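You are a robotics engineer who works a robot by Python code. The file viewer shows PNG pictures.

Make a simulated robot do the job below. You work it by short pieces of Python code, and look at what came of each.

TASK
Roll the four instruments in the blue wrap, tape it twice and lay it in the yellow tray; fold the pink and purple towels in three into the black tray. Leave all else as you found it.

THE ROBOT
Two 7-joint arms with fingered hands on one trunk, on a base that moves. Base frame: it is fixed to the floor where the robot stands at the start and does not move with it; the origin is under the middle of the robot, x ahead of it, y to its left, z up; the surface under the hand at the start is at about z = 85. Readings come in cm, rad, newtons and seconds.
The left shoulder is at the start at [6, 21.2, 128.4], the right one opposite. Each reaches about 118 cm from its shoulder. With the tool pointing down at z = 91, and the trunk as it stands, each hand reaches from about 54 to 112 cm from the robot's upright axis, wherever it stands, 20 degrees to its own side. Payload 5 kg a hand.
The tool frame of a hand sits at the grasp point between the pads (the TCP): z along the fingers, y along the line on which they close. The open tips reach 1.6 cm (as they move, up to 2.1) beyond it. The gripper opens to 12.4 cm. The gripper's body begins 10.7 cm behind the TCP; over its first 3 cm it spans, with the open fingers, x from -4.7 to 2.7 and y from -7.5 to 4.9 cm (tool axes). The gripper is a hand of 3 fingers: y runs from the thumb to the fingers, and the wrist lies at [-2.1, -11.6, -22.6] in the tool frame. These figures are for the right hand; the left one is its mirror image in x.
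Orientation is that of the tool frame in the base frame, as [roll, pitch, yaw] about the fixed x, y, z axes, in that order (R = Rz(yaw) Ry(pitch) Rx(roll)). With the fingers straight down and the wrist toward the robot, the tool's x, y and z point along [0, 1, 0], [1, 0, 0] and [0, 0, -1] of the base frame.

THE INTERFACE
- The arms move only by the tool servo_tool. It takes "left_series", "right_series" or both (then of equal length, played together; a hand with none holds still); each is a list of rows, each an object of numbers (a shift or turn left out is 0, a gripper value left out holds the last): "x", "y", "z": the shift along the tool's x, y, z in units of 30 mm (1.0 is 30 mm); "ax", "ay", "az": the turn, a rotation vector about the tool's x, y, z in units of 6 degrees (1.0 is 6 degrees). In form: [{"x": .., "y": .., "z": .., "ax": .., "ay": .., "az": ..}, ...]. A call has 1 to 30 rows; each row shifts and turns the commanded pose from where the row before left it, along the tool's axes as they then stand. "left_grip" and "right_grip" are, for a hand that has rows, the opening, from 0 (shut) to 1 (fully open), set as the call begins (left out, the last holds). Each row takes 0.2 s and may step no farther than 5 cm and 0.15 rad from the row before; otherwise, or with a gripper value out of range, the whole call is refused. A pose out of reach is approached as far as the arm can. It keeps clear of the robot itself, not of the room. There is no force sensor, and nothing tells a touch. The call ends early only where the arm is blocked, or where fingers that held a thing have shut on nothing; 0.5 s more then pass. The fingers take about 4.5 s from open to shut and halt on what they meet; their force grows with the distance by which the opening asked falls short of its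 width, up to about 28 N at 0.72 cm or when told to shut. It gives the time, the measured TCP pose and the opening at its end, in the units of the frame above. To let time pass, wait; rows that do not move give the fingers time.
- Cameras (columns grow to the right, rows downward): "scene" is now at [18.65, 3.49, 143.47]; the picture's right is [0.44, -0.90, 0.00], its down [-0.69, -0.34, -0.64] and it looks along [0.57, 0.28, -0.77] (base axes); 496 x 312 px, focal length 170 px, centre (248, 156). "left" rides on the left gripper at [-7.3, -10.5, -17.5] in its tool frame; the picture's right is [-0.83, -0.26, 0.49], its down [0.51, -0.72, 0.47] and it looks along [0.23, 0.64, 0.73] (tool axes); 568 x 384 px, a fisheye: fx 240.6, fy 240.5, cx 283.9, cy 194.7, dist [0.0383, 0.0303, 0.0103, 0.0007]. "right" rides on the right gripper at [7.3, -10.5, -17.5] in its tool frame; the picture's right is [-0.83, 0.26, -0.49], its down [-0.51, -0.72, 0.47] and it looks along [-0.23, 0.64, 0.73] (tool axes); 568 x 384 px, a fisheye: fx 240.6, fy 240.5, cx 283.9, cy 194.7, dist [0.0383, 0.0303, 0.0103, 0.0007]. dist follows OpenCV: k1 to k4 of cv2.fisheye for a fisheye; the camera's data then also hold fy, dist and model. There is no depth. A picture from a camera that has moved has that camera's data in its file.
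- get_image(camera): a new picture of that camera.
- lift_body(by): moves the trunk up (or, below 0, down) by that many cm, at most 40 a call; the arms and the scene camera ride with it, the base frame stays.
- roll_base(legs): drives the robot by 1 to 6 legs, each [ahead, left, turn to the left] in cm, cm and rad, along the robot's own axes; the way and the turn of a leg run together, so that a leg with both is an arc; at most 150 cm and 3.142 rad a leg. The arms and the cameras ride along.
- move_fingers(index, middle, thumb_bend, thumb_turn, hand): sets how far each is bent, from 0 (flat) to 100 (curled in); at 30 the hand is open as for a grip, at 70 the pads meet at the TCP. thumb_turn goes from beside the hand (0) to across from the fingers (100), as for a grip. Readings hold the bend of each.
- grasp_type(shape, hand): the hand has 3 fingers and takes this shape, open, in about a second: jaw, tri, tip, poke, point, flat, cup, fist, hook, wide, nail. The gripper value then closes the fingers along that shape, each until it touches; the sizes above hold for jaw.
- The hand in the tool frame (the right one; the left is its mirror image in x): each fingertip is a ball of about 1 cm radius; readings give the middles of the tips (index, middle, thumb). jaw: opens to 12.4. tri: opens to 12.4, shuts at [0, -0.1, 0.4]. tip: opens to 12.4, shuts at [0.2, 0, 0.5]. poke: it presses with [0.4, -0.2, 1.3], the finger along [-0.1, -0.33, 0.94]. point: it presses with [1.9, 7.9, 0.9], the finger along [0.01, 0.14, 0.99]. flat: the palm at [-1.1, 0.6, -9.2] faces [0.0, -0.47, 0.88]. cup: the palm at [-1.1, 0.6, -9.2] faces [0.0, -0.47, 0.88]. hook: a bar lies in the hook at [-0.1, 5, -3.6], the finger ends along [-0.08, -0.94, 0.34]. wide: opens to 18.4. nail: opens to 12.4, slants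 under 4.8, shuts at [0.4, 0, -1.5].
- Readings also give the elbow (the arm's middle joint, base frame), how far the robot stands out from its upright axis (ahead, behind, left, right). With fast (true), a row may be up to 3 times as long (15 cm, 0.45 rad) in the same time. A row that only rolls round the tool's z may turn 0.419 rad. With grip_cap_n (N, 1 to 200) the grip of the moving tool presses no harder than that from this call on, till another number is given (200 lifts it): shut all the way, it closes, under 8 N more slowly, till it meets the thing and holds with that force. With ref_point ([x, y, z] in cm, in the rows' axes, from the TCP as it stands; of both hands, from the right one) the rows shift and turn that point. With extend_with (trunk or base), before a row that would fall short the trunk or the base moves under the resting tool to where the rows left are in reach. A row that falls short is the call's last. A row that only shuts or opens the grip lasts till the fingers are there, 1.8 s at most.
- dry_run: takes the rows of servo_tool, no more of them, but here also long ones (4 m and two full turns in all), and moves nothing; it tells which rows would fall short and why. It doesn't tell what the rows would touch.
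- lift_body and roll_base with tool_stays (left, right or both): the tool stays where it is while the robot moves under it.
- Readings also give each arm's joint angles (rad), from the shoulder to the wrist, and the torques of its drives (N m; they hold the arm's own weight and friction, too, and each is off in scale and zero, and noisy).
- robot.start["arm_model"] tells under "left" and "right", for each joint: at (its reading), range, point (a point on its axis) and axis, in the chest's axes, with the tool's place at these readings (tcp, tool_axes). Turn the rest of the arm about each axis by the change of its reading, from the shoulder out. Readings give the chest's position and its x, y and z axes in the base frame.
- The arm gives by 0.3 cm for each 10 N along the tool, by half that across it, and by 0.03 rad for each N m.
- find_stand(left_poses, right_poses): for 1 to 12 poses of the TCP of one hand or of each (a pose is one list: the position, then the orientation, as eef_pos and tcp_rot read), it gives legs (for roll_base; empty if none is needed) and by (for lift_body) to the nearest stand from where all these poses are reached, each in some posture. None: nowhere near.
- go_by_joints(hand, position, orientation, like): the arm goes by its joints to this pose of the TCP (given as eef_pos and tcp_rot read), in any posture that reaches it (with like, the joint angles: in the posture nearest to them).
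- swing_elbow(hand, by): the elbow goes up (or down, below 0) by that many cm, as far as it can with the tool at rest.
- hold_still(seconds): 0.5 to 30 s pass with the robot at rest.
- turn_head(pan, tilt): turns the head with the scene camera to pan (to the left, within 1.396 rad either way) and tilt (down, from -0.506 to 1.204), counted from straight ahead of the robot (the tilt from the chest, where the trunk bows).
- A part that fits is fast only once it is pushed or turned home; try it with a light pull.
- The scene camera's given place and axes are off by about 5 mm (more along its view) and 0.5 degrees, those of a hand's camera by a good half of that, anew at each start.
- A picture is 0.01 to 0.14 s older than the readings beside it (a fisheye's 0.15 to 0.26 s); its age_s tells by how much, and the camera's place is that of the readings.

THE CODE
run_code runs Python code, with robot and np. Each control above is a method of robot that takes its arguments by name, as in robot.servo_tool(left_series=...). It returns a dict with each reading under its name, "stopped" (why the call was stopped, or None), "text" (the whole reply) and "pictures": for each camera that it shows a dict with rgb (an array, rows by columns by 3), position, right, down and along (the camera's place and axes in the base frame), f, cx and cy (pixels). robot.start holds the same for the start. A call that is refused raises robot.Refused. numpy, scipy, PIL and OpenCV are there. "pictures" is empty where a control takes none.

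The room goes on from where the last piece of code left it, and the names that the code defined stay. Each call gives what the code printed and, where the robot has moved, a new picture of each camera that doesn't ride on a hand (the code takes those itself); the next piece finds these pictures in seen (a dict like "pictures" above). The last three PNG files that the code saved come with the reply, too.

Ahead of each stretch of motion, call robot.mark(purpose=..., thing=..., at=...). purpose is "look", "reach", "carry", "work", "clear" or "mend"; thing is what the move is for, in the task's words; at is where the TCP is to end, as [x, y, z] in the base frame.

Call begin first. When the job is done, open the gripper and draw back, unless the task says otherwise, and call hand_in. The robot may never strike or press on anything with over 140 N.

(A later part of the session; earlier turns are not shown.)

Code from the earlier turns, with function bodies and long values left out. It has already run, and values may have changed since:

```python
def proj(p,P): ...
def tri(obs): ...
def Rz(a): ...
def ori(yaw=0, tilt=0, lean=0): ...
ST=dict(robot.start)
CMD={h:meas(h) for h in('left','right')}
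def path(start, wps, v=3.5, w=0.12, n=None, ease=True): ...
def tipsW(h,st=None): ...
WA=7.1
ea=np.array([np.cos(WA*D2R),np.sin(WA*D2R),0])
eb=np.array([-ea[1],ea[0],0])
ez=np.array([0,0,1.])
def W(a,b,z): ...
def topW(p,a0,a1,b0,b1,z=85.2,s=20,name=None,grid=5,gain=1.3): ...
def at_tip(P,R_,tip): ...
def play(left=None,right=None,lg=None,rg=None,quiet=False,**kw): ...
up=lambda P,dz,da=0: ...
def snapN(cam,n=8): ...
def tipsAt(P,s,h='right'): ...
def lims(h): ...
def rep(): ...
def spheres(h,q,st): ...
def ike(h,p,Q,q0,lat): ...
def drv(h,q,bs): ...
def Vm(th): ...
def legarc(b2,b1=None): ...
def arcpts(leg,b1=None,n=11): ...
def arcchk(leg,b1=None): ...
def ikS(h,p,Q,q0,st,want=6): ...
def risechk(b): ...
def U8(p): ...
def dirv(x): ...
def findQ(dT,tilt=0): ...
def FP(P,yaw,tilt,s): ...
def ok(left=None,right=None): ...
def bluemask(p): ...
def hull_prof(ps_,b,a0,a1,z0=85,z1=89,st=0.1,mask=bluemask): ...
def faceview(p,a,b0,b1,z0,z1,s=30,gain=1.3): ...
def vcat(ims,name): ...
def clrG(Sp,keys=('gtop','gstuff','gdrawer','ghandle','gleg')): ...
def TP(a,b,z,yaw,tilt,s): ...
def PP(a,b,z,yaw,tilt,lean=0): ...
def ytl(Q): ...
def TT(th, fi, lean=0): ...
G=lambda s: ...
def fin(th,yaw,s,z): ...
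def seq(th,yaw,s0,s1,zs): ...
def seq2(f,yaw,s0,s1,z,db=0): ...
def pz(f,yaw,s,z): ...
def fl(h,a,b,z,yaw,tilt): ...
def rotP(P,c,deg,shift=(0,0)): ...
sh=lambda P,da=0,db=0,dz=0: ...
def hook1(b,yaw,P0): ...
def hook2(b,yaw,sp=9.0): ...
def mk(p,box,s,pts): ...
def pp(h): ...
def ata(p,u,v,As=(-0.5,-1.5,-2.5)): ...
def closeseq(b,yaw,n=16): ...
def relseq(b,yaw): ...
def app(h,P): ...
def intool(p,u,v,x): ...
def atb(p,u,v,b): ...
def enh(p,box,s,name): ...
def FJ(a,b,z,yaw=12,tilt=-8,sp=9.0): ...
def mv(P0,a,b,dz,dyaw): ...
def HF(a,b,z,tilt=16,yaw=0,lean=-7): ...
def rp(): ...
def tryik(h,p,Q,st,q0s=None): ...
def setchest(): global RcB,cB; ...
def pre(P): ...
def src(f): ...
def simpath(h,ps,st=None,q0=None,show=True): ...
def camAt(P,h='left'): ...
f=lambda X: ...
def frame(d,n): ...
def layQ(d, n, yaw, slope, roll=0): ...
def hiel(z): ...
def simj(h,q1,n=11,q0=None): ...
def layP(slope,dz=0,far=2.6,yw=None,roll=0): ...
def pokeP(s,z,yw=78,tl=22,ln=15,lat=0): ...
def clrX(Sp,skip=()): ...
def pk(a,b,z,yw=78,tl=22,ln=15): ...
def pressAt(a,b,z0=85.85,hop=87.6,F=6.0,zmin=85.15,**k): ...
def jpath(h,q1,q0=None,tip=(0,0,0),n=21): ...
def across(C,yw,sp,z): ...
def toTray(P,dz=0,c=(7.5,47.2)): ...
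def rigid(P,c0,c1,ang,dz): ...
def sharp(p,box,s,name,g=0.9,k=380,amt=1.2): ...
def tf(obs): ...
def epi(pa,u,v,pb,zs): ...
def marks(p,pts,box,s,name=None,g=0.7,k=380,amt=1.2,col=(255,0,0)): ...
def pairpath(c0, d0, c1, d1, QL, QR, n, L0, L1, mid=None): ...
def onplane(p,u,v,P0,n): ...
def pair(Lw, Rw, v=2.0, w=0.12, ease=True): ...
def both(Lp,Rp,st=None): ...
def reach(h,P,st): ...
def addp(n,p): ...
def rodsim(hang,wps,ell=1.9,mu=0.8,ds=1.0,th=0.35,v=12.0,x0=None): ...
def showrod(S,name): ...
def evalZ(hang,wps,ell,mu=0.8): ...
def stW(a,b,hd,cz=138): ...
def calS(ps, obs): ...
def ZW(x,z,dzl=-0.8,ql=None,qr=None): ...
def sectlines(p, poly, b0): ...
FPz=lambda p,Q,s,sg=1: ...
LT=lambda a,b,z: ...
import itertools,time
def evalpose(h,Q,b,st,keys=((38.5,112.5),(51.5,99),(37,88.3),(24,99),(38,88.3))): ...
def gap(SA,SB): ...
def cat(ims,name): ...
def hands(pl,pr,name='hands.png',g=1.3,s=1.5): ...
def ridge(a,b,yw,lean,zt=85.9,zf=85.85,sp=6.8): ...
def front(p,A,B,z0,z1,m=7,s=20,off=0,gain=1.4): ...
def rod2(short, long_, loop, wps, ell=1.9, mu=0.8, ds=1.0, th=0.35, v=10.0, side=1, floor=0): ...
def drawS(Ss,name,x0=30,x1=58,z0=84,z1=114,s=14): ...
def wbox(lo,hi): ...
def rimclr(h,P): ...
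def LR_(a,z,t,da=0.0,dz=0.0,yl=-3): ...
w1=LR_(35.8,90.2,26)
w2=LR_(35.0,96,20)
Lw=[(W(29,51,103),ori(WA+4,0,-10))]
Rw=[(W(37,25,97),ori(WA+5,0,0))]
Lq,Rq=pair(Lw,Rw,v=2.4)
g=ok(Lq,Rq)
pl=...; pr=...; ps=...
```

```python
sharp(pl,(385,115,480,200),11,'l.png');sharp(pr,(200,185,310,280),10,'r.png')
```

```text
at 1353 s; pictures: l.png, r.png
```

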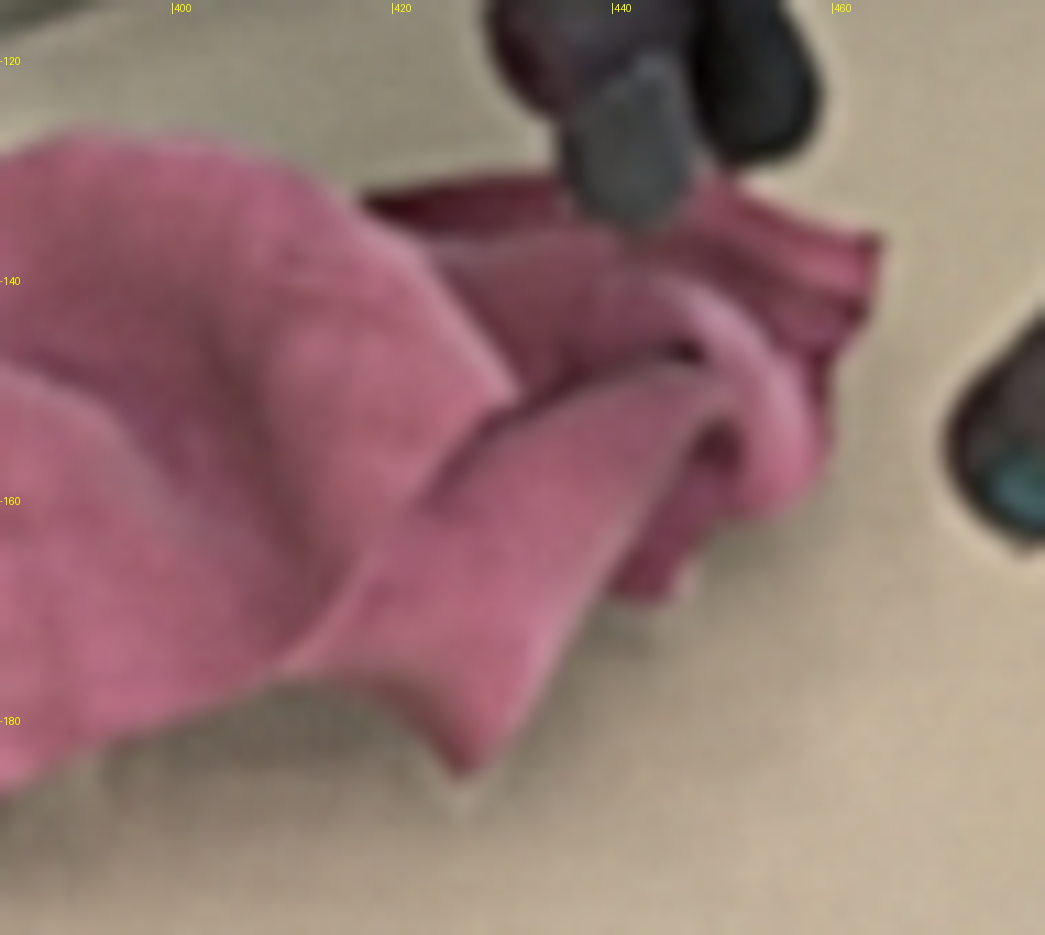

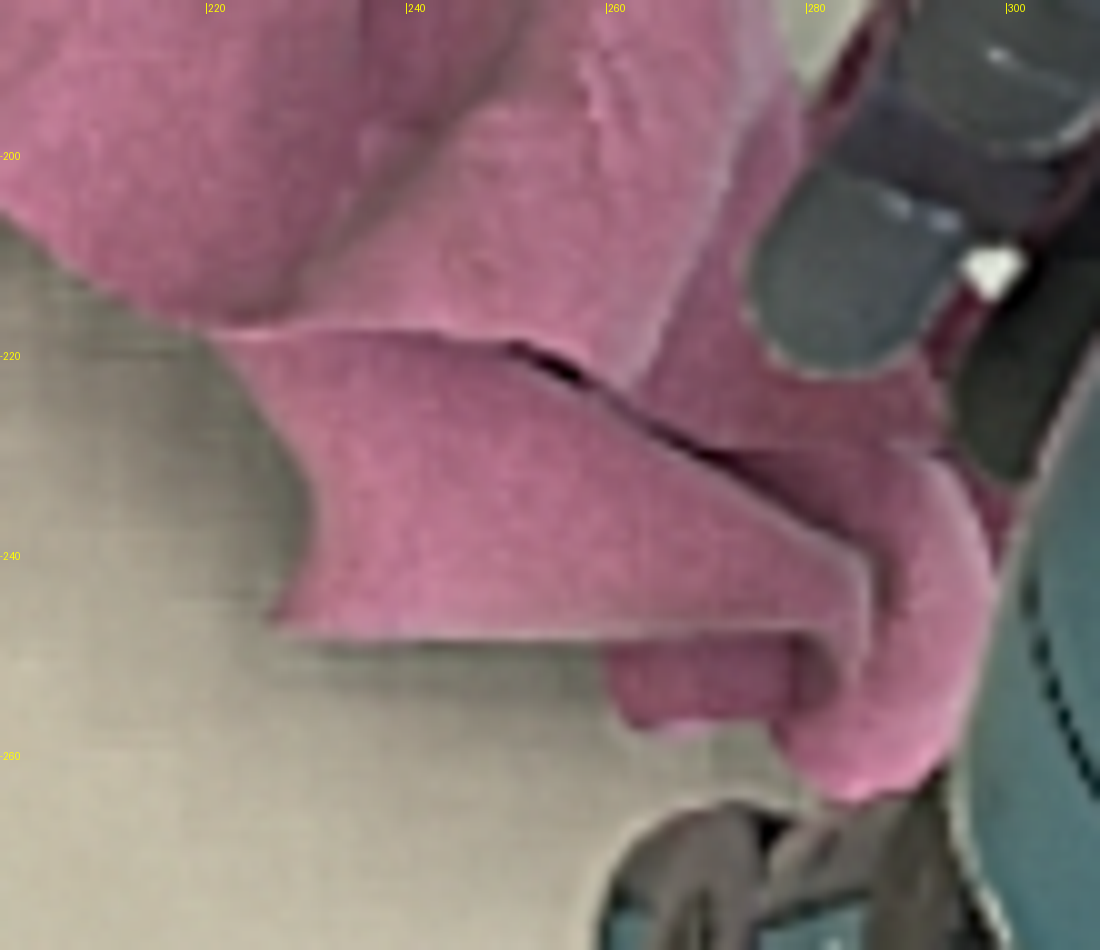

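```python
for nm,obs in dict(tip=[(pl,426,185.3),(pr,226.5,247.3)],leftbase=[(pl,409.5,175.5),(pr,220,218)],hole=[(pl,429,153.5),(pr,252,219.5)],rightbend=[(pl,449.5,152.5),(pr,279,247)],bendtop=[(pl,447,147),(pr,285,240)],
   low=[(pl,442.5,169.3),(pr,263,257)],hump=[(pl,431,150.5),(pr,262,223)],bulb=[(pl,453,161.5),(pr,284,264.3)]).items():
    print(nm,end=' ');tf(obs)
# epipolar check along the right hem of the flap
for u,v in[(235,248),(245,248.3),(255,248),(265,247.5)]:
    best=min(((tri([(pl,a,b),(pr,u,v)])[1].max(),a,b) for a,b in np.linspace((429,183),(447,153.5),60)))
    print((u,v),best,f(tri([(pl,best[1],best[2]),(pr,u,v)])[0]))
```

```text
tip [39.38 28.02 84.34] [0.18 0.18] dist from right tcp 13.2
leftbase [40.87 30.93 87.28] [0.08 0.08] dist from right tcp 12.1
hole [40.43 27.87 91.75] [0.03 0.03] dist from right tcp 6.9
rightbend [41.2  22.61 88.66] [0.03 0.03] dist from right tcp 9.6
bendtop [42.49 22.28 88.75] [0.09 0.09] dist from right tcp 10.2
low [41.84 22.45 83.03] [0.21 0.21] dist from right tcp 14.9
hump [41.72 26.41 90.46] [0.03 0.03] dist from right tcp 8.2
bulb [43.54 18.27 81.38] [0.2 0.2] dist from right tcp 18.1
(235, 248) (np.float64(0.04), np.float64(429.0), np.float64(183.0)) [40.28 26.79 83.37]
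(245, 248.3) (np.float64(0.02), np.float64(431.7457627118644), np.float64(178.5)) [41.44 25.35 82.58]
(255, 248) (np.float64(0.02), np.float64(436.0169491525424), np.float64(171.5)) [41.86 24.26 83.61]
(265, 247.5) (np.float64(0.02), np.float64(440.59322033898303), np.float64(164.0)) [42.03 23.32 85.08]
at 1353 s; pictures: none, as the robot has not moved
```

```python
sharp(ps,(245,150,310,200),14,'sc.png')
print(f(ps['position']),f(pl['position']),f(pr['position']),proj(ps,tipsW('right')[2]),proj(ps,tipsW('left')[2]))
q=dict(ps)
# the scene camera reads about +1.4 px right, +1.2 px down against the thumbs here
for nm,obs in dict(tip=[(pl,426,185.3),(pr,226.5,247.3),(q,272.5+1.3,184.6+1.2)],leftbase=[(pl,409.5,175.5),(pr,220,218),(q,269.3+1.3,176+1.2)],hole=[(pr,252,219.5),(q,274+1.3,175.6+1.2)],rightbend=[(pl,449.5,152.5),(pr,279,247),(q,285+1.3,182.6+1.2)],low=[(pr,263,257),(q,282+1.3,186.5+1.2)]).items():
    print(nm,end=' ');tf(obs)
```

```text
[-14.55   8.77 155.3 ] [ 18.75  45.93 121.37] [ 25.82  31.15 114.55] [275.86960532 182.09785159] [217.19022338 160.98880934]
tip [39.78 27.8  84.42] [0.29 0.6  0.85] dist from right tcp 13.2
leftbase [41.18 30.77 87.71] [0.47 0.58 1.05] dist from right tcp 11.8
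hole [41.16 27.72 90.88] [0.12 0.12] dist from right tcp 7.9
rightbend [42.04 22.   87.79] [0.24 0.38 0.52] dist from right tcp 10.8
low [40.91 22.8  85.4 ] [0.49 0.49] dist from right tcp 12.4
at 1353 s; pictures: sc.png
```

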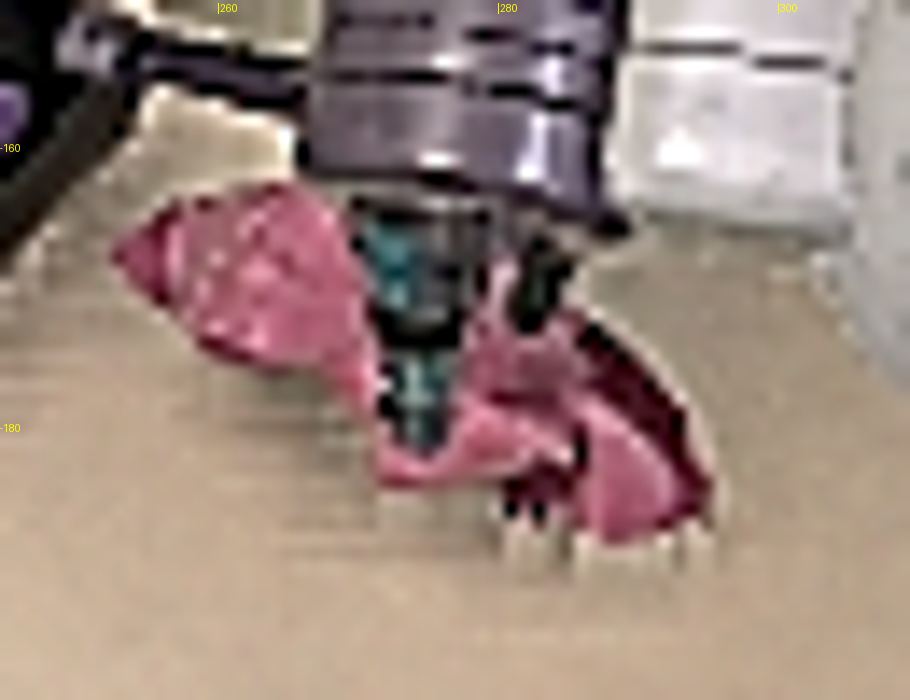

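```python
def thumbpose(a,b,z,yw,tilt,lean=0,s=6.8): return at_tip(W(a,b,z),ori(WA+yw,tilt,lean),[0,-s/2-0.05,0.41])
A1=thumbpose(40.0,27.3,85.88,-18,26);A0=up(thumbpose(39.6,27.4,85.88,-18,26),4.5)
A2=thumbpose(33.2,29.5,85.88,-16,16)
print(tipsAt(A1,6.8),tipsAt(A2,6.8))
Lw=[(W(24,56,108),ori(WA+4,0,-14))]
Rq=path(CMD['right'],[A0,up(A1,0.7)],v=1.8);Lq=path(CMD['left'],Lw,n=len(Rq))
R2=path(up(A1,0.7),[A1,A2],v=1.0)
both(Lq,Rq+R2);print(ok(Lq,Rq+R2))
```

```text
[[46.03 26.18 88.77]
 [45.4  23.86 88.8 ]
 [39.94 27.32 85.89]] [[39.66 28.48 87.67]
 [39.11 26.14 87.68]
 [33.14 29.52 85.9 ]]
left err [0. 0.] q [ 1.37  0.99 -1.32  1.78  1.43 -0.9   0.34] elbow [-32.  68. 129.] clr (13.2, 'btray', 12) (13.2, 'btray', 12)
right err [0. 0.] q [ 1.25  0.47 -1.71  1.74  0.36 -1.89  2.18] elbow [ 31. -10. 118.] clr (3.5, 'rack', 14) (2.1, 'table', 12)
between hands 11.4 rows 20
True
at 1353 s; pictures: scene
```

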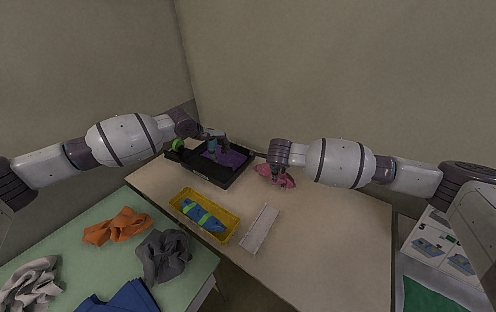

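```python
both(None,Rq+R2)
robot.mark(purpose='reach',thing='pink towel',at=list(A1[0]))
Rq=path(CMD['right'],[A0,up(A1,1.2)],v=1.8)
play(Lq[:len(Rq)] if len(Lq)>=len(Rq) else path(CMD['left'],Lw,n=len(Rq)),Rq,quiet=True)
s0=dict(ST)
play(None,[up(A1,0.6),up(A1,0.15),A1],quiet=True);rp()
pl=snapN('left',4);pr=snapN('right',4);hands(pl,pr,g=1.4)
```

```text
right err [0. 0.] q [ 1.25  0.47 -1.71  1.74  0.36 -1.89  2.18] elbow [ 31. -10. 118.] clr (3.5, 'rack', 14) (2.1, 'table', 12)
between hands 7.2 rows 20
[[0.86, 3.1, 0.45], [-1.52, 3.19, 0.54], [-0.07, -3.08, 0.32]] [array([45.74, 26.26, 88.79]), array([45.11, 23.96, 88.75]), array([40.11, 27.12, 86.21])] [1.1 0.6 1.9] [-0.14 -0.04  0.08] [-2.19  0.83 -0.84  0.76  0.52  0.14 -0.15]
at 1356 s; pictures: scene, hands.png
```

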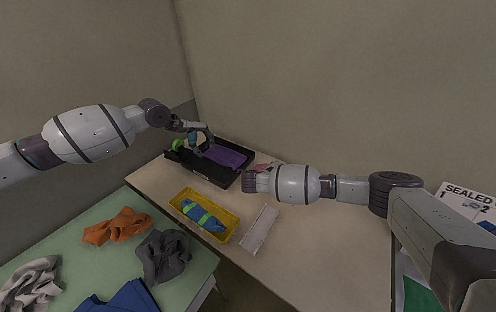

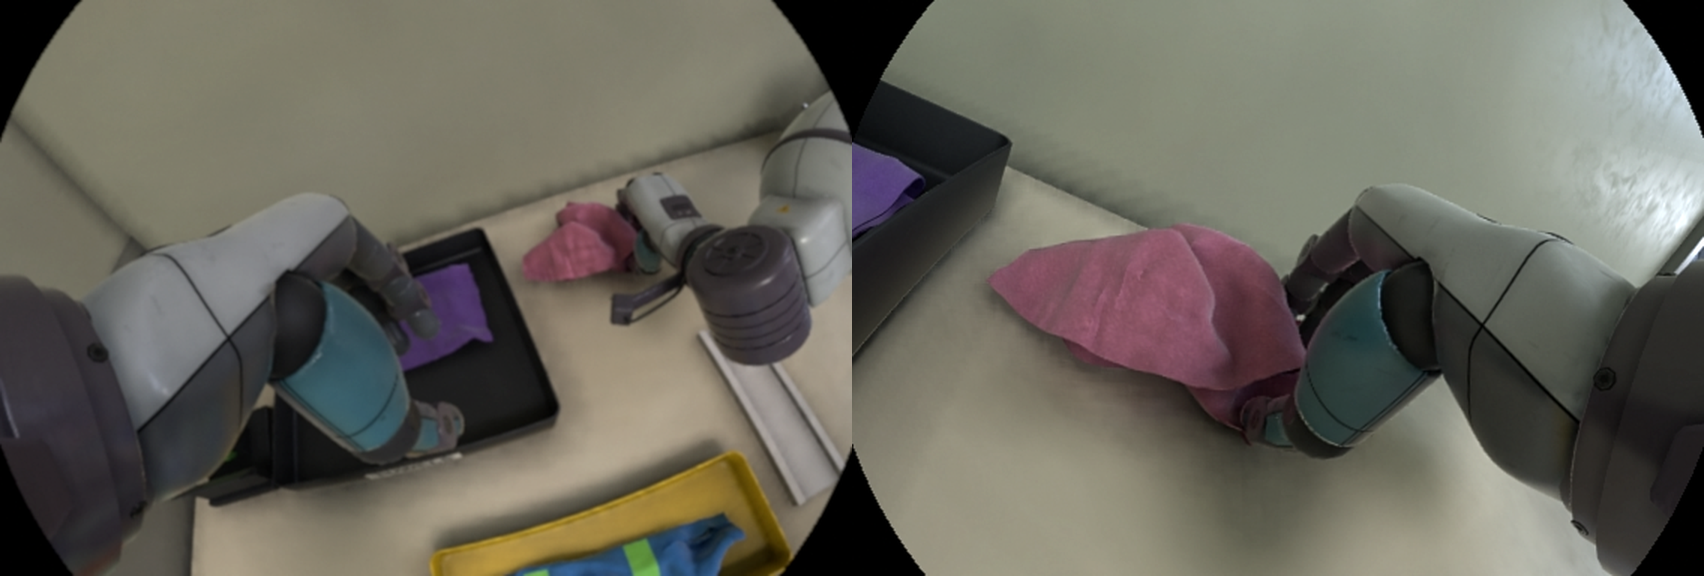

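```python
def thumbpose(a,b,z,yw,tilt,lean=0,s=6.2): return at_tip(W(a,b,z),ori(WA+yw,tilt,lean),[-0.05,-s/2,0.33])
A1=thumbpose(40.1,27.15,85.8,-18,26);A2=thumbpose(33.2,29.4,85.8,-16,18)
robot.mark(purpose='work',thing='pink towel',at=list(A2[0]))
play(None,[A1,A1]+path(A1,[A2],v=0.9),quiet=True);rp()
pl=snapN('left',4);pr=snapN('right',4);hands(pl,pr,g=1.4)
```

```text
[[0.86, 3.1, 0.45], [-1.52, 3.19, 0.54], [-0.03, -3.47, 0.29]] [array([39.24, 28.59, 88.09]), array([38.69, 26.27, 88.03]), array([32.93, 29.48, 86.23])] [7.3 2.6 6.6] [ 0.09 -0.04  0.5 ] [-8.94 -1.87 -3.52  2.14  2.49  0.46 -0.37]
at 1359 s; pictures: scene, hands.png
```

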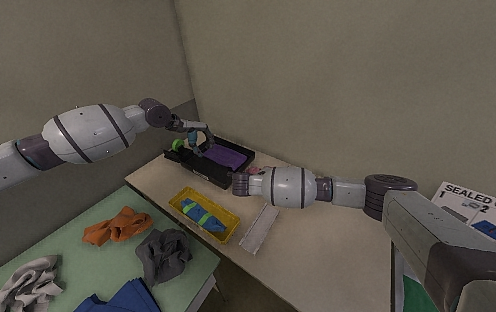

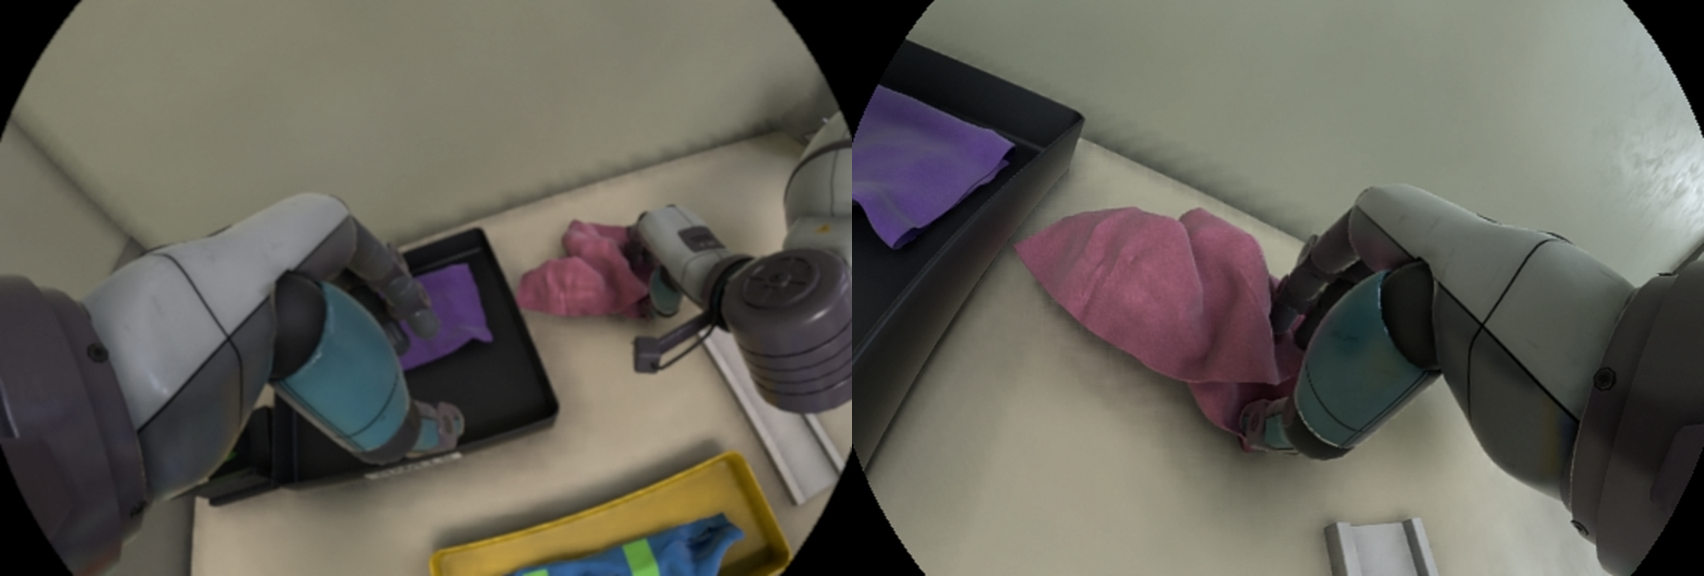

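```python
sharp(pr,(190,130,340,320),6,'r.png',g=0.7);sharp(pl,(335,130,470,230),8,'l.png',g=0.7)
print(f(pr['position']),f(pl['position']))
```

```text
[ 23.2   39.9  101.08] [ 13.94  51.93 126.38]
at 1359 s; pictures: r.png, l.png
```

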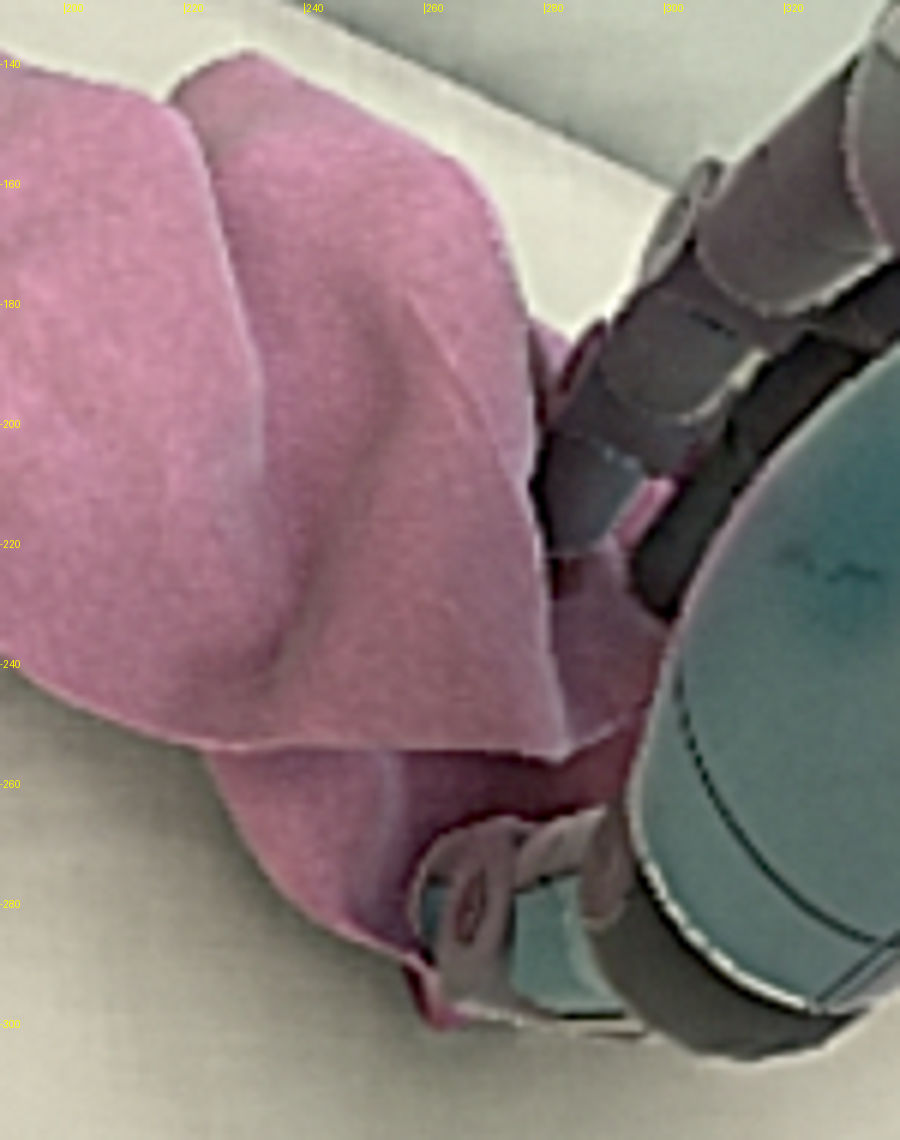

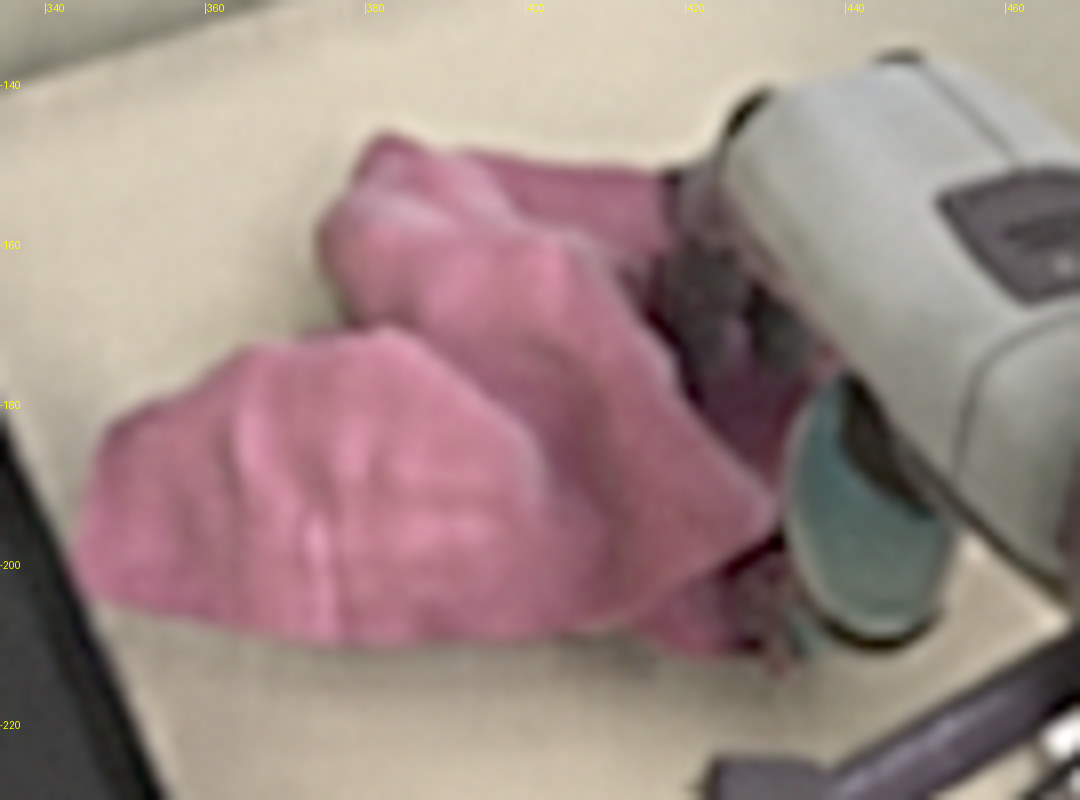

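```python
tf([(pr,283,255),(pl,431.5,195)])
A3=sh(A2,0.3,0.3,1.0)
robot.mark(purpose='reach',thing='pink towel',at=list(A3[0]))
play(None,[up(A2,0.7),A3],quiet=True)
play(None,[A3]*9,rg=0,grip_cap_n=22)
robot.mark(purpose='carry',thing='pink towel',at=list(A3[0]+9*ez))
play(None,path(A3,[(A3[0]+9*ez+ea*1,ori(WA-12,14,0))],v=1.8),quiet=True)
ps=snapN('scene',4);pl=snapN('left',4);pr=snapN('right',4);hands(pl,pr,g=1.4)
```

```text
[33.3  30.71 89.17] [0.21 0.21] dist from right tcp 3.8
right t 1364.0 pos [83.42 27.43 88.05] err [ 0.02 -0.07 -0.02] rot err [-0.  -0.2 -0. ] w 0.77 tips [[0.8, 1.06, 0.38], [-1.47, 0.96, 0.45], [0.09, -0.83, 0.08]] 
   q [1.161, 0.463, -1.604, 1.745, 0.241, -1.943, 2.091] tau [41.43, 0.79, 16.73, 8.12, -2.13, -0.47, 0.34] elbow [81.72, -12.1, 115.19] bend [70.0, 70.0, 68.0, 100.0]
at 1366 s; pictures: scene, hands.png
```

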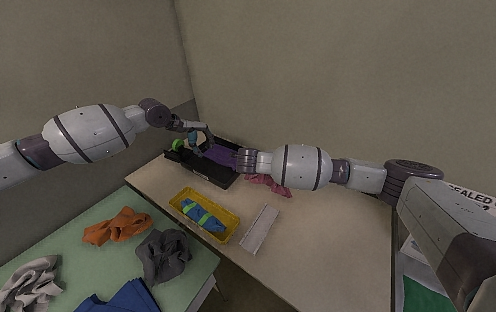

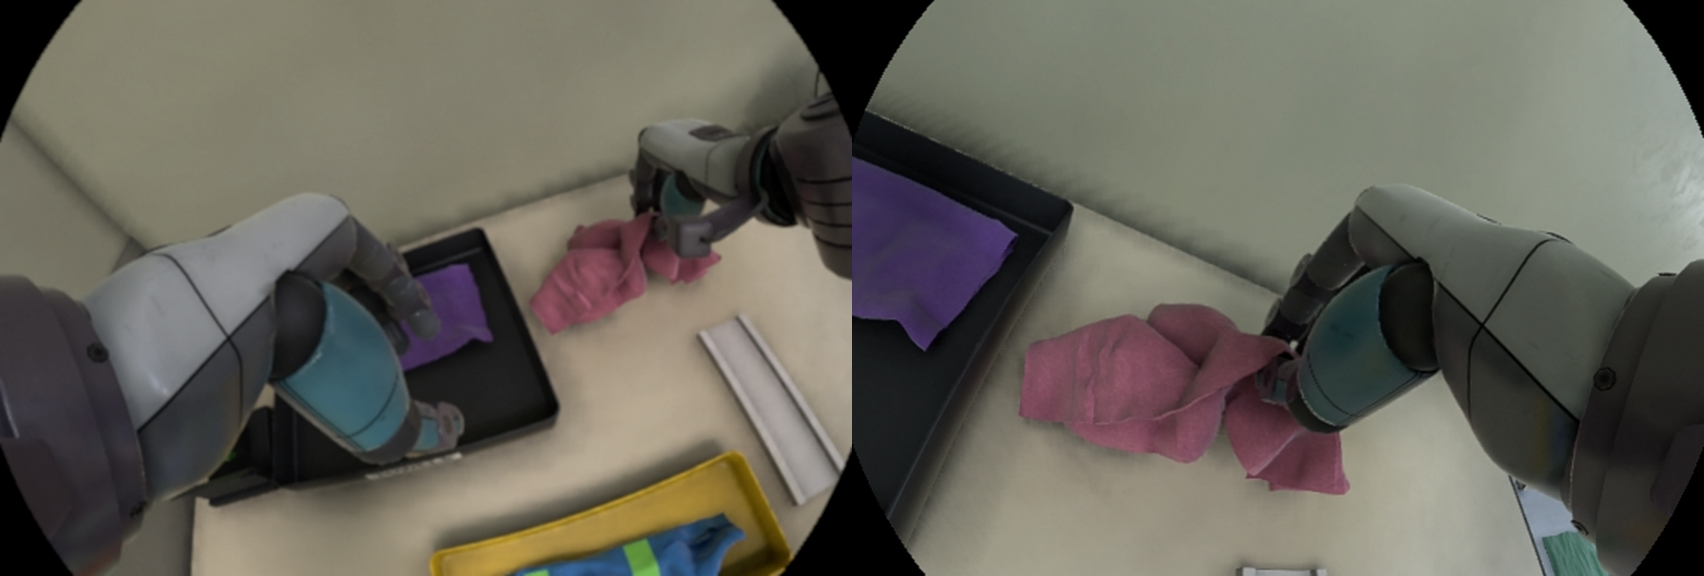

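```python
Rw=[(W(36.5,24,110),ori(WA+5,16,12)),(W(36.2,17.3,127),ori(WA+27,20,28))]
Lw=[(W(19,50,108),ori(WA+4,6,-24)),(W(15,45,108),ori(WA+4,10,-35))]
Lq,Rq=pair(Lw,Rw,v=2.4);both(Lq,Rq);g=ok(Lq,Rq);print(g,len(Lq))
if g:
    robot.mark(purpose='carry',thing='pink towel',at=list(Rw[-1][0]))
    play(Lq,Rq,quiet=True);time.sleep(1.0)
    ps=snapN('scene',5);pl=snapN('left',3);pr=snapN('right',3);hands(pl,pr,g=1.4)
    sharp(ps,(220,80,340,220),7,'sc.png')
```

```text
left err [0. 0.] q [ 1.17  1.23 -1.3   2.1   1.51 -0.5   0.52] elbow [-44.  67. 129.] clr (17.7, 'btray', 12) (17.7, 'btray', 12)
right err [0. 0.] q [ 1.45  1.27 -1.21  2.4   0.72 -1.09  1.66] elbow [ 26. -44. 135.] clr (13.7, 'rack', 12) (12.9, 'table', 12)
between hands 12.0 rows 16
True 16
at 1372 s; pictures: scene, hands.png, sc.png
```

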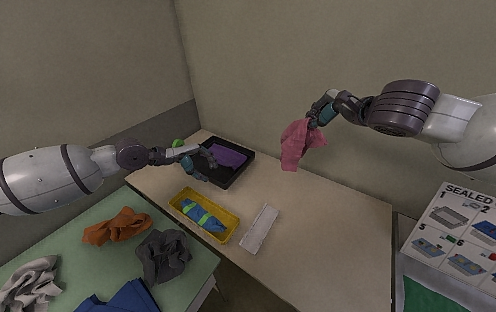

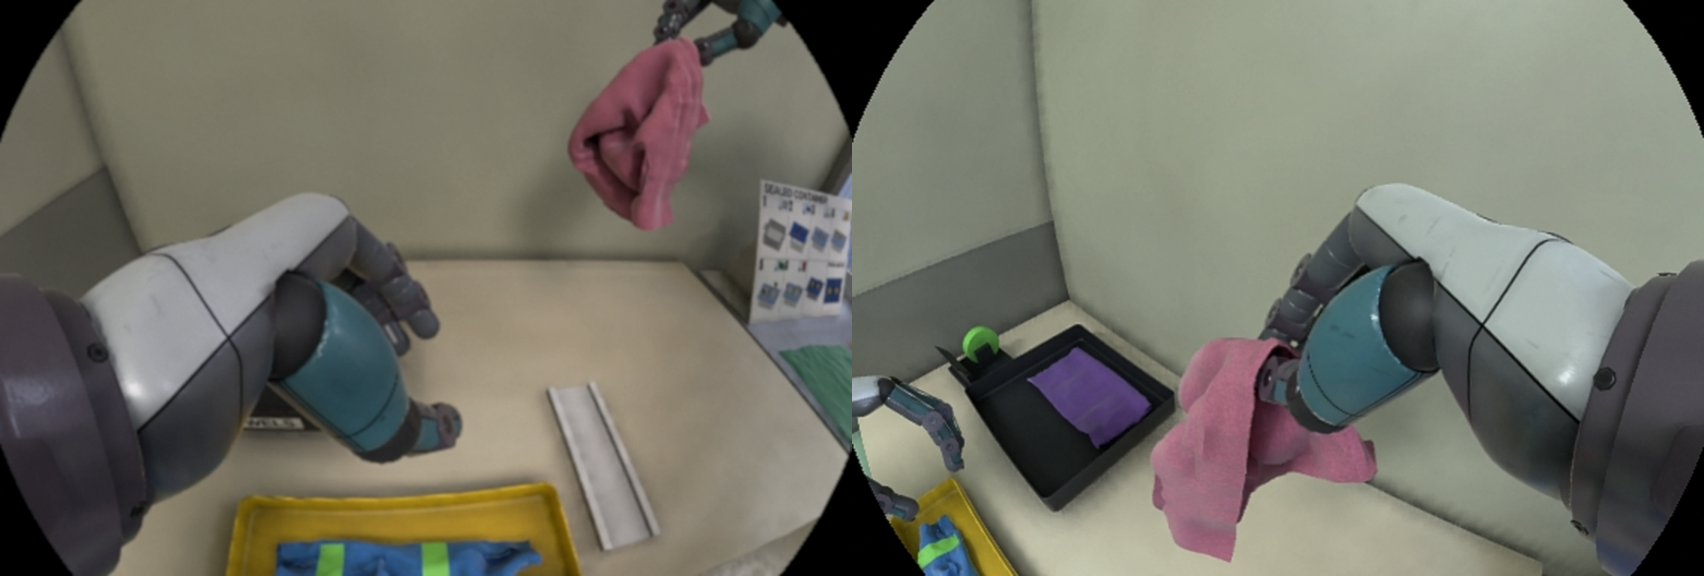

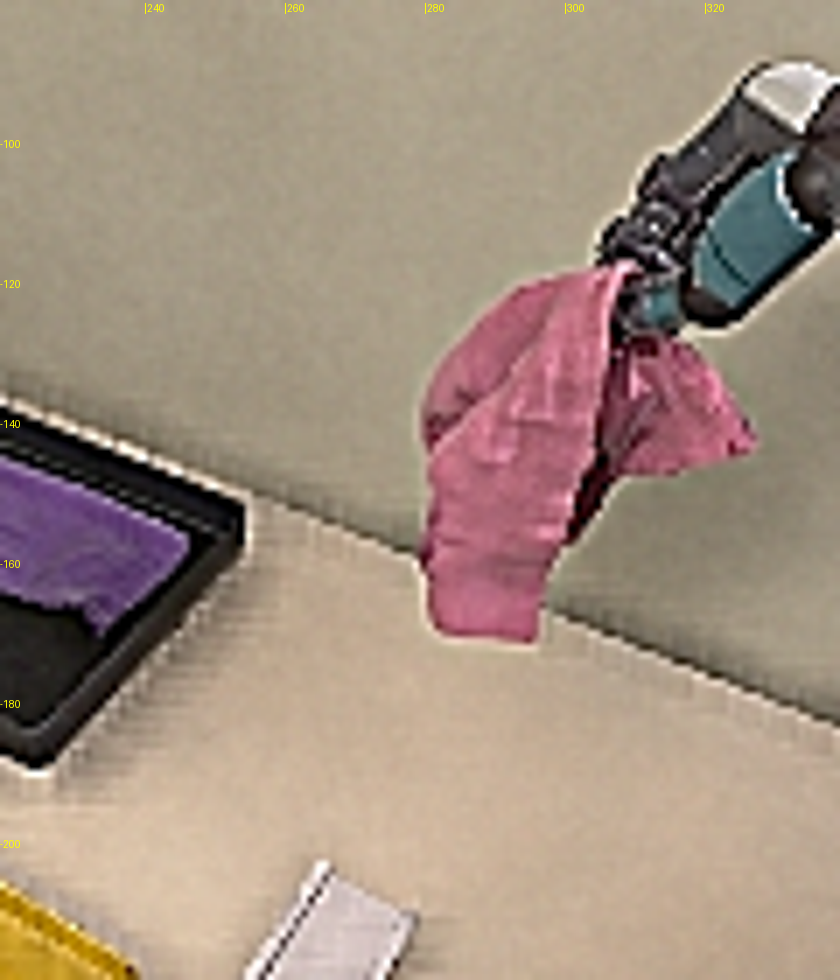

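```python
ps=snapN('scene',6);pl=snapN('left',5);pr=snapN('right',5)
sharp(pl,(365,10,490,165),6,'l.png',g=0.8);sharp(pr,(185,210,365,384),5,'r.png',g=0.8)
print(f(pl['position']),f(pr['position']),f(ps['position']),proj(ps,tipsW('right')[2]))
```

```text
[  1.45  46.89 124.72] [ 21.79  10.38 141.79] [-14.5    8.83 155.27] [309.9705862  126.56490209]
at 1372 s; pictures: l.png, r.png
```

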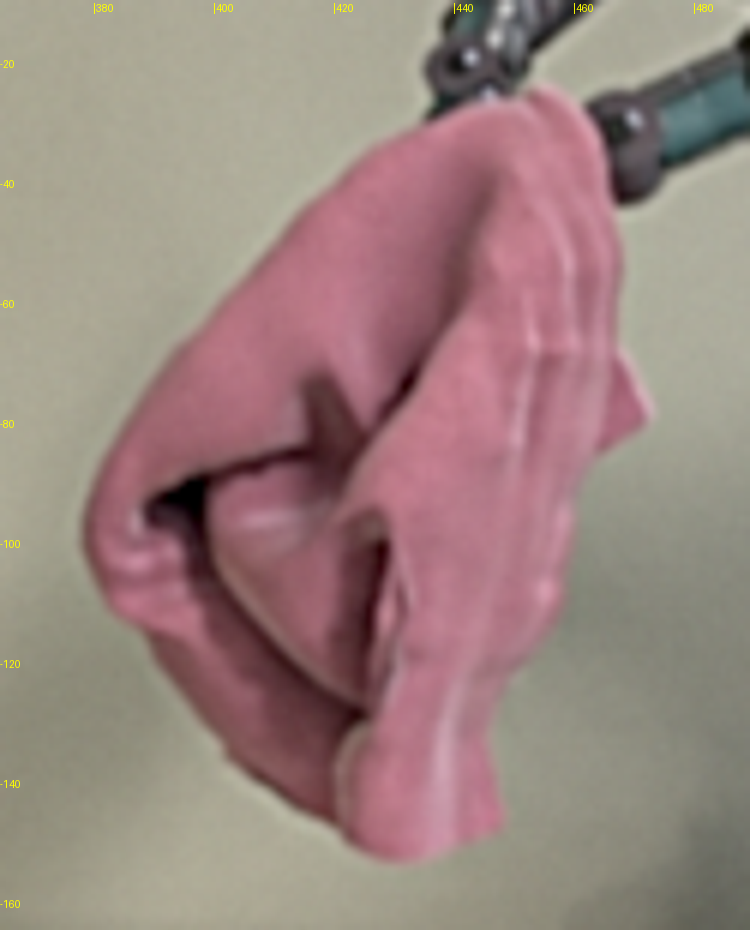

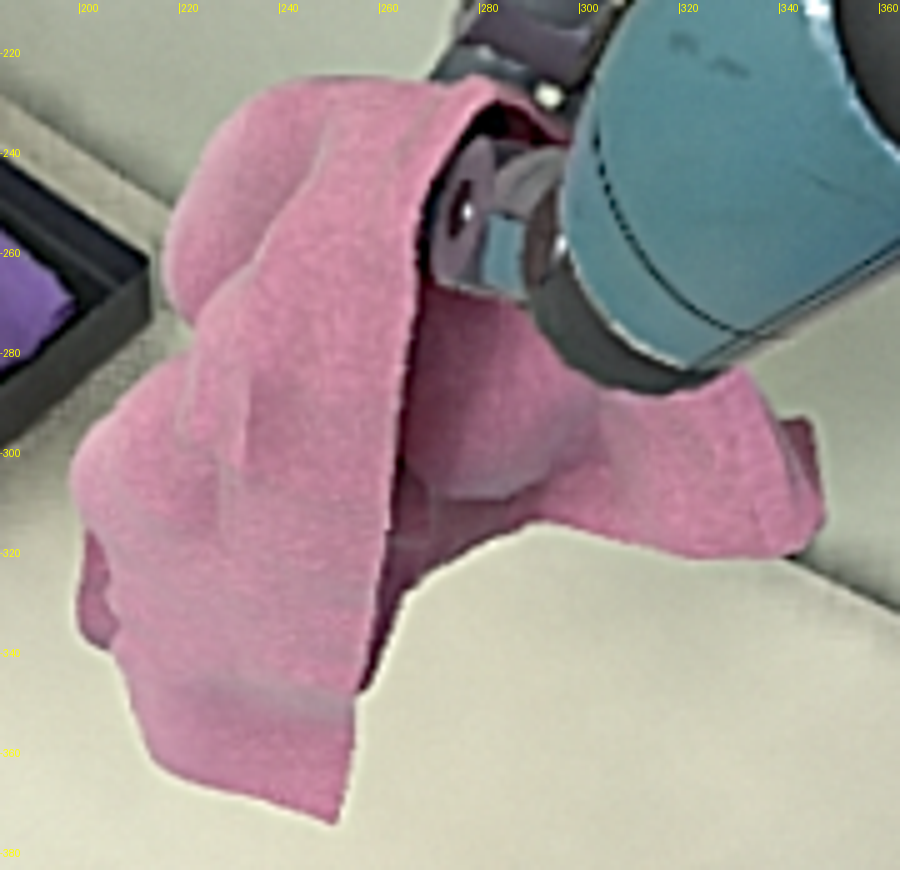

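```python
sharp(ps,(270,105,335,180),12,'sc.png')
pc=calS(ps,[(tipsW('right')[2],308.5,124.3),(tipsW('left')[2],207,179.3)])
print(proj(ps,tipsW('left')[2]))
C=tf([(pr,251.5,374.3),(pl,448.5,147.3)]);print(proj(ps,C))
def epi(pA,uv,pB,line):
    best=min(((tri([(pA,*uv),(pB,a,b)])[1].max(),a,b) for a,b in np.linspace(line[0],line[1],80)))
    X=tri([(pA,*uv),(pB,best[1],best[2])])[0];print(uv,np.round(best,2),f(X));return X
epi(pr,(255,348),pl,[(445.5,135),(449,123)])
epi(pr,(255,360),pl,[(445.5,132),(448.5,147)])
epi(pr,(235,368),pl,[(448,148),(428,154)])
epi(pr,(217,363.5),pl,[(440,152),(425,153)])
epi(pr,(261,320),pl,[(449,123),(461,95)])
```

```text
[204.81885439 180.09965121]
[ 29.4   16.11 110.33] [0.18 0.18] dist from right tcp 18.0
[296.39488479 174.62659137]
(255, 348) [8.00e-02 4.49e+02 1.23e+02] [ 31.04  16.76 114.09]
(255, 360) [  0.   446.49 136.94] [ 30.62  16.46 111.72]
(235, 368) [1.0000e-02 4.4319e+02 1.4944e+02] [ 28.69  18.08 110.37]
(217, 363.5) [  0.   436.39 152.24] [ 27.79  20.22 110.3 ]
(261, 320) [  0.67 461.    95.  ] [ 31.64  16.46 119.16]
at 1372 s; pictures: sc.png
```

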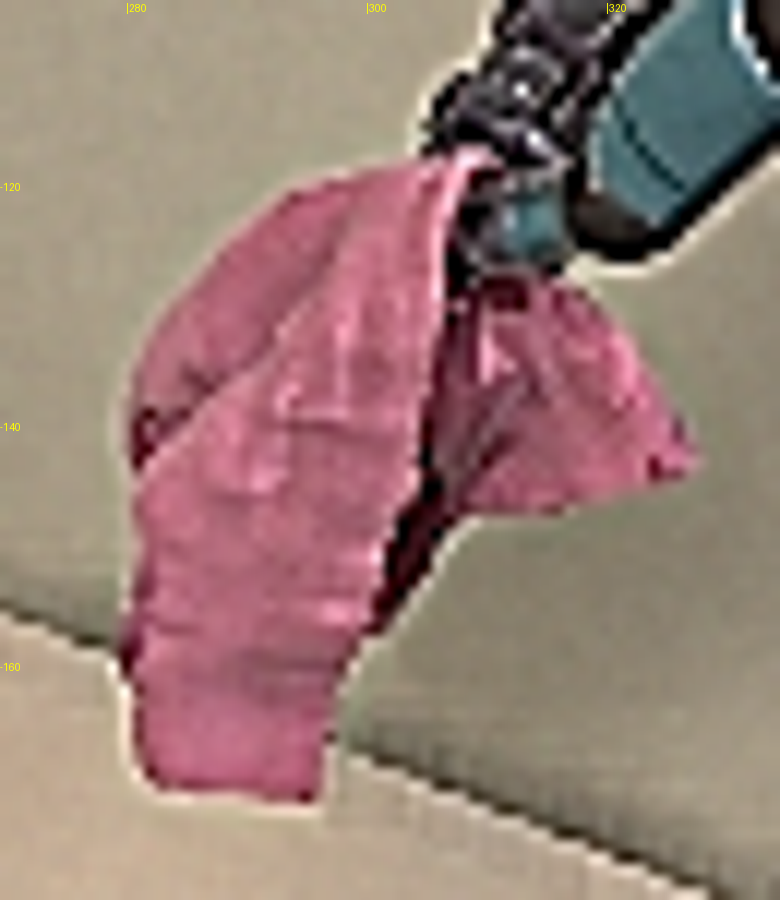

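```python
print(lims('left'),ST['left_joint angles'],ST['right_joint angles'])
C=W(29.4,16.1,110.3);u_=(W(27.8,20.2,110.3)-C);u_/=np.linalg.norm(u_);v_=W(31.0,16.8,114.1)-C;v_/=np.linalg.norm(v_)
Tg=C+2.2*u_+2.4*v_;print(f(Tg),np.cross(u_,v_)@ea,np.cross(u_,v_)@eb,np.cross(u_,v_)[2])
for yw,tl,ln in[(21,0,-90),(21,0,-105),(21,0,-120),(21,15,-110),(35,0,-110),(21,25,-115),(45,0,-115),(21,0,-135)]:
    P=(Tg,ori(WA+yw,tl,ln));Lq=path(CMD['left'],[(Tg-P[1][:,2]*9-2*ez,P[1]),P],v=2.5);print((yw,tl,ln));both(Lq,None)
```

```text
(array([-1.09192, -0.34143, -2.50563,  0.09491, -2.80234, -1.94713,
       -2.94197]), array([2.90706, 2.50563, 2.50563, 2.45327, 2.80234, 1.94713, 2.94197])) [1.157, 1.227, -1.286, 2.107, 1.504, -0.503, 0.522] [1.447, 1.276, -1.201, 2.409, 0.721, -1.093, 1.655]
[ 29.52  18.55 112.48] 0.8464625301909354 0.33032684105012244 -0.41725495711594063
(21, 0, -90)
left err [0. 0.] q [ 1.04  0.73 -1.42  2.01  2.19  0.16  0.39] elbow [-25.  62. 115.] clr (13.3, 'ytray', 8) (13.3, 'ytray', 8)
between hands 13.8 rows 16
(21, 0, -105)
left err [0. 0.] q [ 0.53  0.52 -0.88  1.93  2.39 -0.15  0.02] elbow [-30.  49.  99.] clr (4.4, 'gstuff', 4) (4.4, 'gstuff', 4)
between hands 14.4 rows 18
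(21, 0, -120)
left err [0. 0.] q [ 0.34  0.32 -0.69  1.83  2.61 -0.35 -0.22] elbow [-31.  38.  93.] clr (-1.9, 'ytray', 10) (-1.9, 'ytray', 10)
between hands 14.8 rows 20
(21, 15, -110)
left err [0. 0.] q [ 0.44  0.49 -0.91  2.02  2.19  0.19  0.18] elbow [-32.  46.  97.] clr (0.2, 'gstuff', 4) (0.2, 'gstuff', 4)
between hands 14.7 rows 19
(35, 0, -110)
left err [0. 0.] q [ 0.32  0.38 -0.75  1.99  2.22  0.01 -0.01] elbow [-34.  40.  94.] clr (-1.2, 'gstuff', 4) (-1.2, 'gstuff', 4)
between hands 14.7 rows 19
(21, 25, -115)
left err [0. 0.] q [ 0.03  0.01 -0.47  2.06  0.71 -0.27  1.27] elbow [-36.  19.  90.] clr (-0.8, 'gstuff', 4) (-0.8, 'gstuff', 4)
between hands 14.8 rows 20
(45, 0, -115)
left err [0. 0.] q [ 0.7   0.55 -1.31  1.98  1.76  0.71  0.66] elbow [-27.  52. 103.] clr (0.6, 'ytray', 10) (0.6, 'ytray', 10)
between hands 14.9 rows 20
(21, 0, -135)
left err [0. 0.] q [ 0.24  0.15 -0.59  1.73  2.76 -0.52 -0.33] elbow [-31.  30.  91.] clr (-7.6, 'ytray', 10) (-7.6, 'ytray', 10)
between hands 15.2 rows 23
at 1372 s; pictures: none, as the robot has not moved
```

```python
PR0=CMD['right'];relT=Tg-PR0[0];relC=C-PR0[0]
def turned(rot,a,b,z):
    P=(W(a,b,z),Rz(rot)@PR0[1]);return P,P[0]+Rz(rot)@relT
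for rot,a,b,z in[(-45,42,14,131),(-60,42,14,131),(-75,42,12,131)]:
    PRn,T2=turned(rot,a,b,z);Rq=path(PR0,[PRn],v=2)
    for off,ln in[(0,60),(-20,60),(-20,75)]:
        az=111+rot+off;P=(T2,ori(WA+az-90,0,ln));pre=(T2-P[1][:,2]*8,P[1])
        Lq=path(CMD['left'],[pre,P],v=2.5);print('--',rot,az,ln,f(T2));both(Lq,Rq)
```

```text
-- -45 66 60 [ 38.16  19.61 116.48]
left err [0. 0.] q [ 1.79  0.1  -1.84  1.96  0.43 -1.6   0.65] elbow [  5.  47. 142.] clr (17.3, 'wall', 13) (17.3, 'wall', 13)
right err [0. 0.] q [ 1.69  1.   -1.37  2.33  0.62 -1.95  2.18] elbow [ 32. -32. 138.] clr (14.2, 'wall', 13) (14.2, 'wall', 13)
between hands -1.6 rows 23
-- -45 46 60 [ 38.16  19.61 116.48]
left err [0. 0.] q [ 1.7   0.28 -1.76  2.07  0.29 -1.28  0.39] elbow [ -1.  54. 137.] clr (19.5, 'wall', 13) (19.5, 'wall', 13)
right err [0. 0.] q [ 1.69  1.   -1.37  2.33  0.62 -1.95  2.18] elbow [ 32. -32. 138.] clr (14.2, 'wall', 13) (14.2, 'wall', 13)
between hands 2.2 rows 22
-- -45 46 75 [ 38.16  19.61 116.48]
left err [0. 0.] q [ 1.7   0.23 -1.89  2.08  0.02 -1.4   0.41] elbow [  1.  52. 137.] clr (19.2, 'ytray', 12) (19.2, 'ytray', 12)
right err [0. 0.] q [ 1.69  1.   -1.37  2.33  0.62 -1.95  2.18] elbow [ 32. -32. 138.] clr (14.2, 'wall', 13) (14.2, 'wall', 13)
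between hands 6.4 rows 24
-- -60 51 60 [ 39.74  20.41 116.48]
left err [0. 0.] q [ 1.72  0.24 -1.78  2.01  0.32 -1.33  0.44] elbow [  1.  53. 138.] clr (17.4, 'wall', 13) (17.4, 'wall', 13)
right err [0. 0.] q [ 2.23  0.82 -1.99  2.25  0.94 -1.95  2.65] elbow [ 31. -26. 154.] clr (15.0, 'wall', 13) (15.0, 'wall', 13)
between hands 0.6 rows 23
-- -60 31 60 [ 39.74  20.41 116.48]
left err [0. 0.] q [ 1.6   0.41 -1.66  2.06  0.32 -0.94  0.12] elbow [ -5.  58. 133.] clr (18.6, 'wall', 12) (18.6, 'wall', 12)
right err [0. 0.] q [ 2.23  0.82 -1.99  2.25  0.94 -1.95  2.65] elbow [ 31. -26. 154.] clr (15.0, 'wall', 13) (15.0, 'wall', 13)
between hands 2.8 rows 23
-- -60 31 75 [ 39.74  20.41 116.48]
left err [0.705 0.018] q [ 1.4   0.42 -1.58  2.09 -0.04 -1.01 -0.  ] elbow [ -7.  57. 124.] clr (18.8, 'wall', 12) (18.8, 'wall', 12)
right err [0. 0.] q [ 2.23  0.82 -1.99  2.25  0.94 -1.95  2.65] elbow [ 31. -26. 154.] clr (15.0, 'wall', 13) (15.0, 'wall', 13)
between hands 7.2 rows 25
-- -75 36 60 [ 41.48  18.78 116.48]
left err [0. 0.] q [ 1.65  0.32 -1.7   2.01  0.3  -1.04  0.22] elbow [ -2.  55. 135.] clr (16.8, 'wall', 12) (16.8, 'wall', 12)
right err [0. 0.] q [ 2.4   0.67 -2.22  2.17  1.22 -1.95  2.93] elbow [ 28. -21. 162.] clr (15.7, 'wall', 13) (15.7, 'wall', 13)
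between hands 2.1 rows 23
-- -75 16 60 [ 41.48  18.78 116.48]
left err [0. 0.] q [ 1.59  0.45 -1.63  1.98  0.51 -0.63 -0.17] elbow [ -7.  59. 133.] clr (17.1, 'wall', 12) (17.1, 'wall', 12)
right err [0. 0.] q [ 2.4   0.67 -2.22  2.17  1.22 -1.95  2.93] elbow [ 28. -21. 162.] clr (15.7, 'wall', 13) (15.7, 'wall', 13)
between hands 2.7 rows 24
-- -75 16 75 [ 41.48  18.78 116.48]
left err [0.486 0.013] q [ 1.37  0.47 -1.52  2.03  0.1  -0.64 -0.19] elbow [-10.  59. 124.] clr (17.3, 'wall', 12) (17.3, 'wall', 12)
right err [0. 0.] q [ 2.4   0.67 -2.22  2.17  1.22 -1.95  2.93] elbow [ 28. -21. 162.] clr (15.7, 'wall', 13) (15.7, 'wall', 13)
between hands 7.7 rows 26
at 1372 s; pictures: none, as the robot has not moved
```

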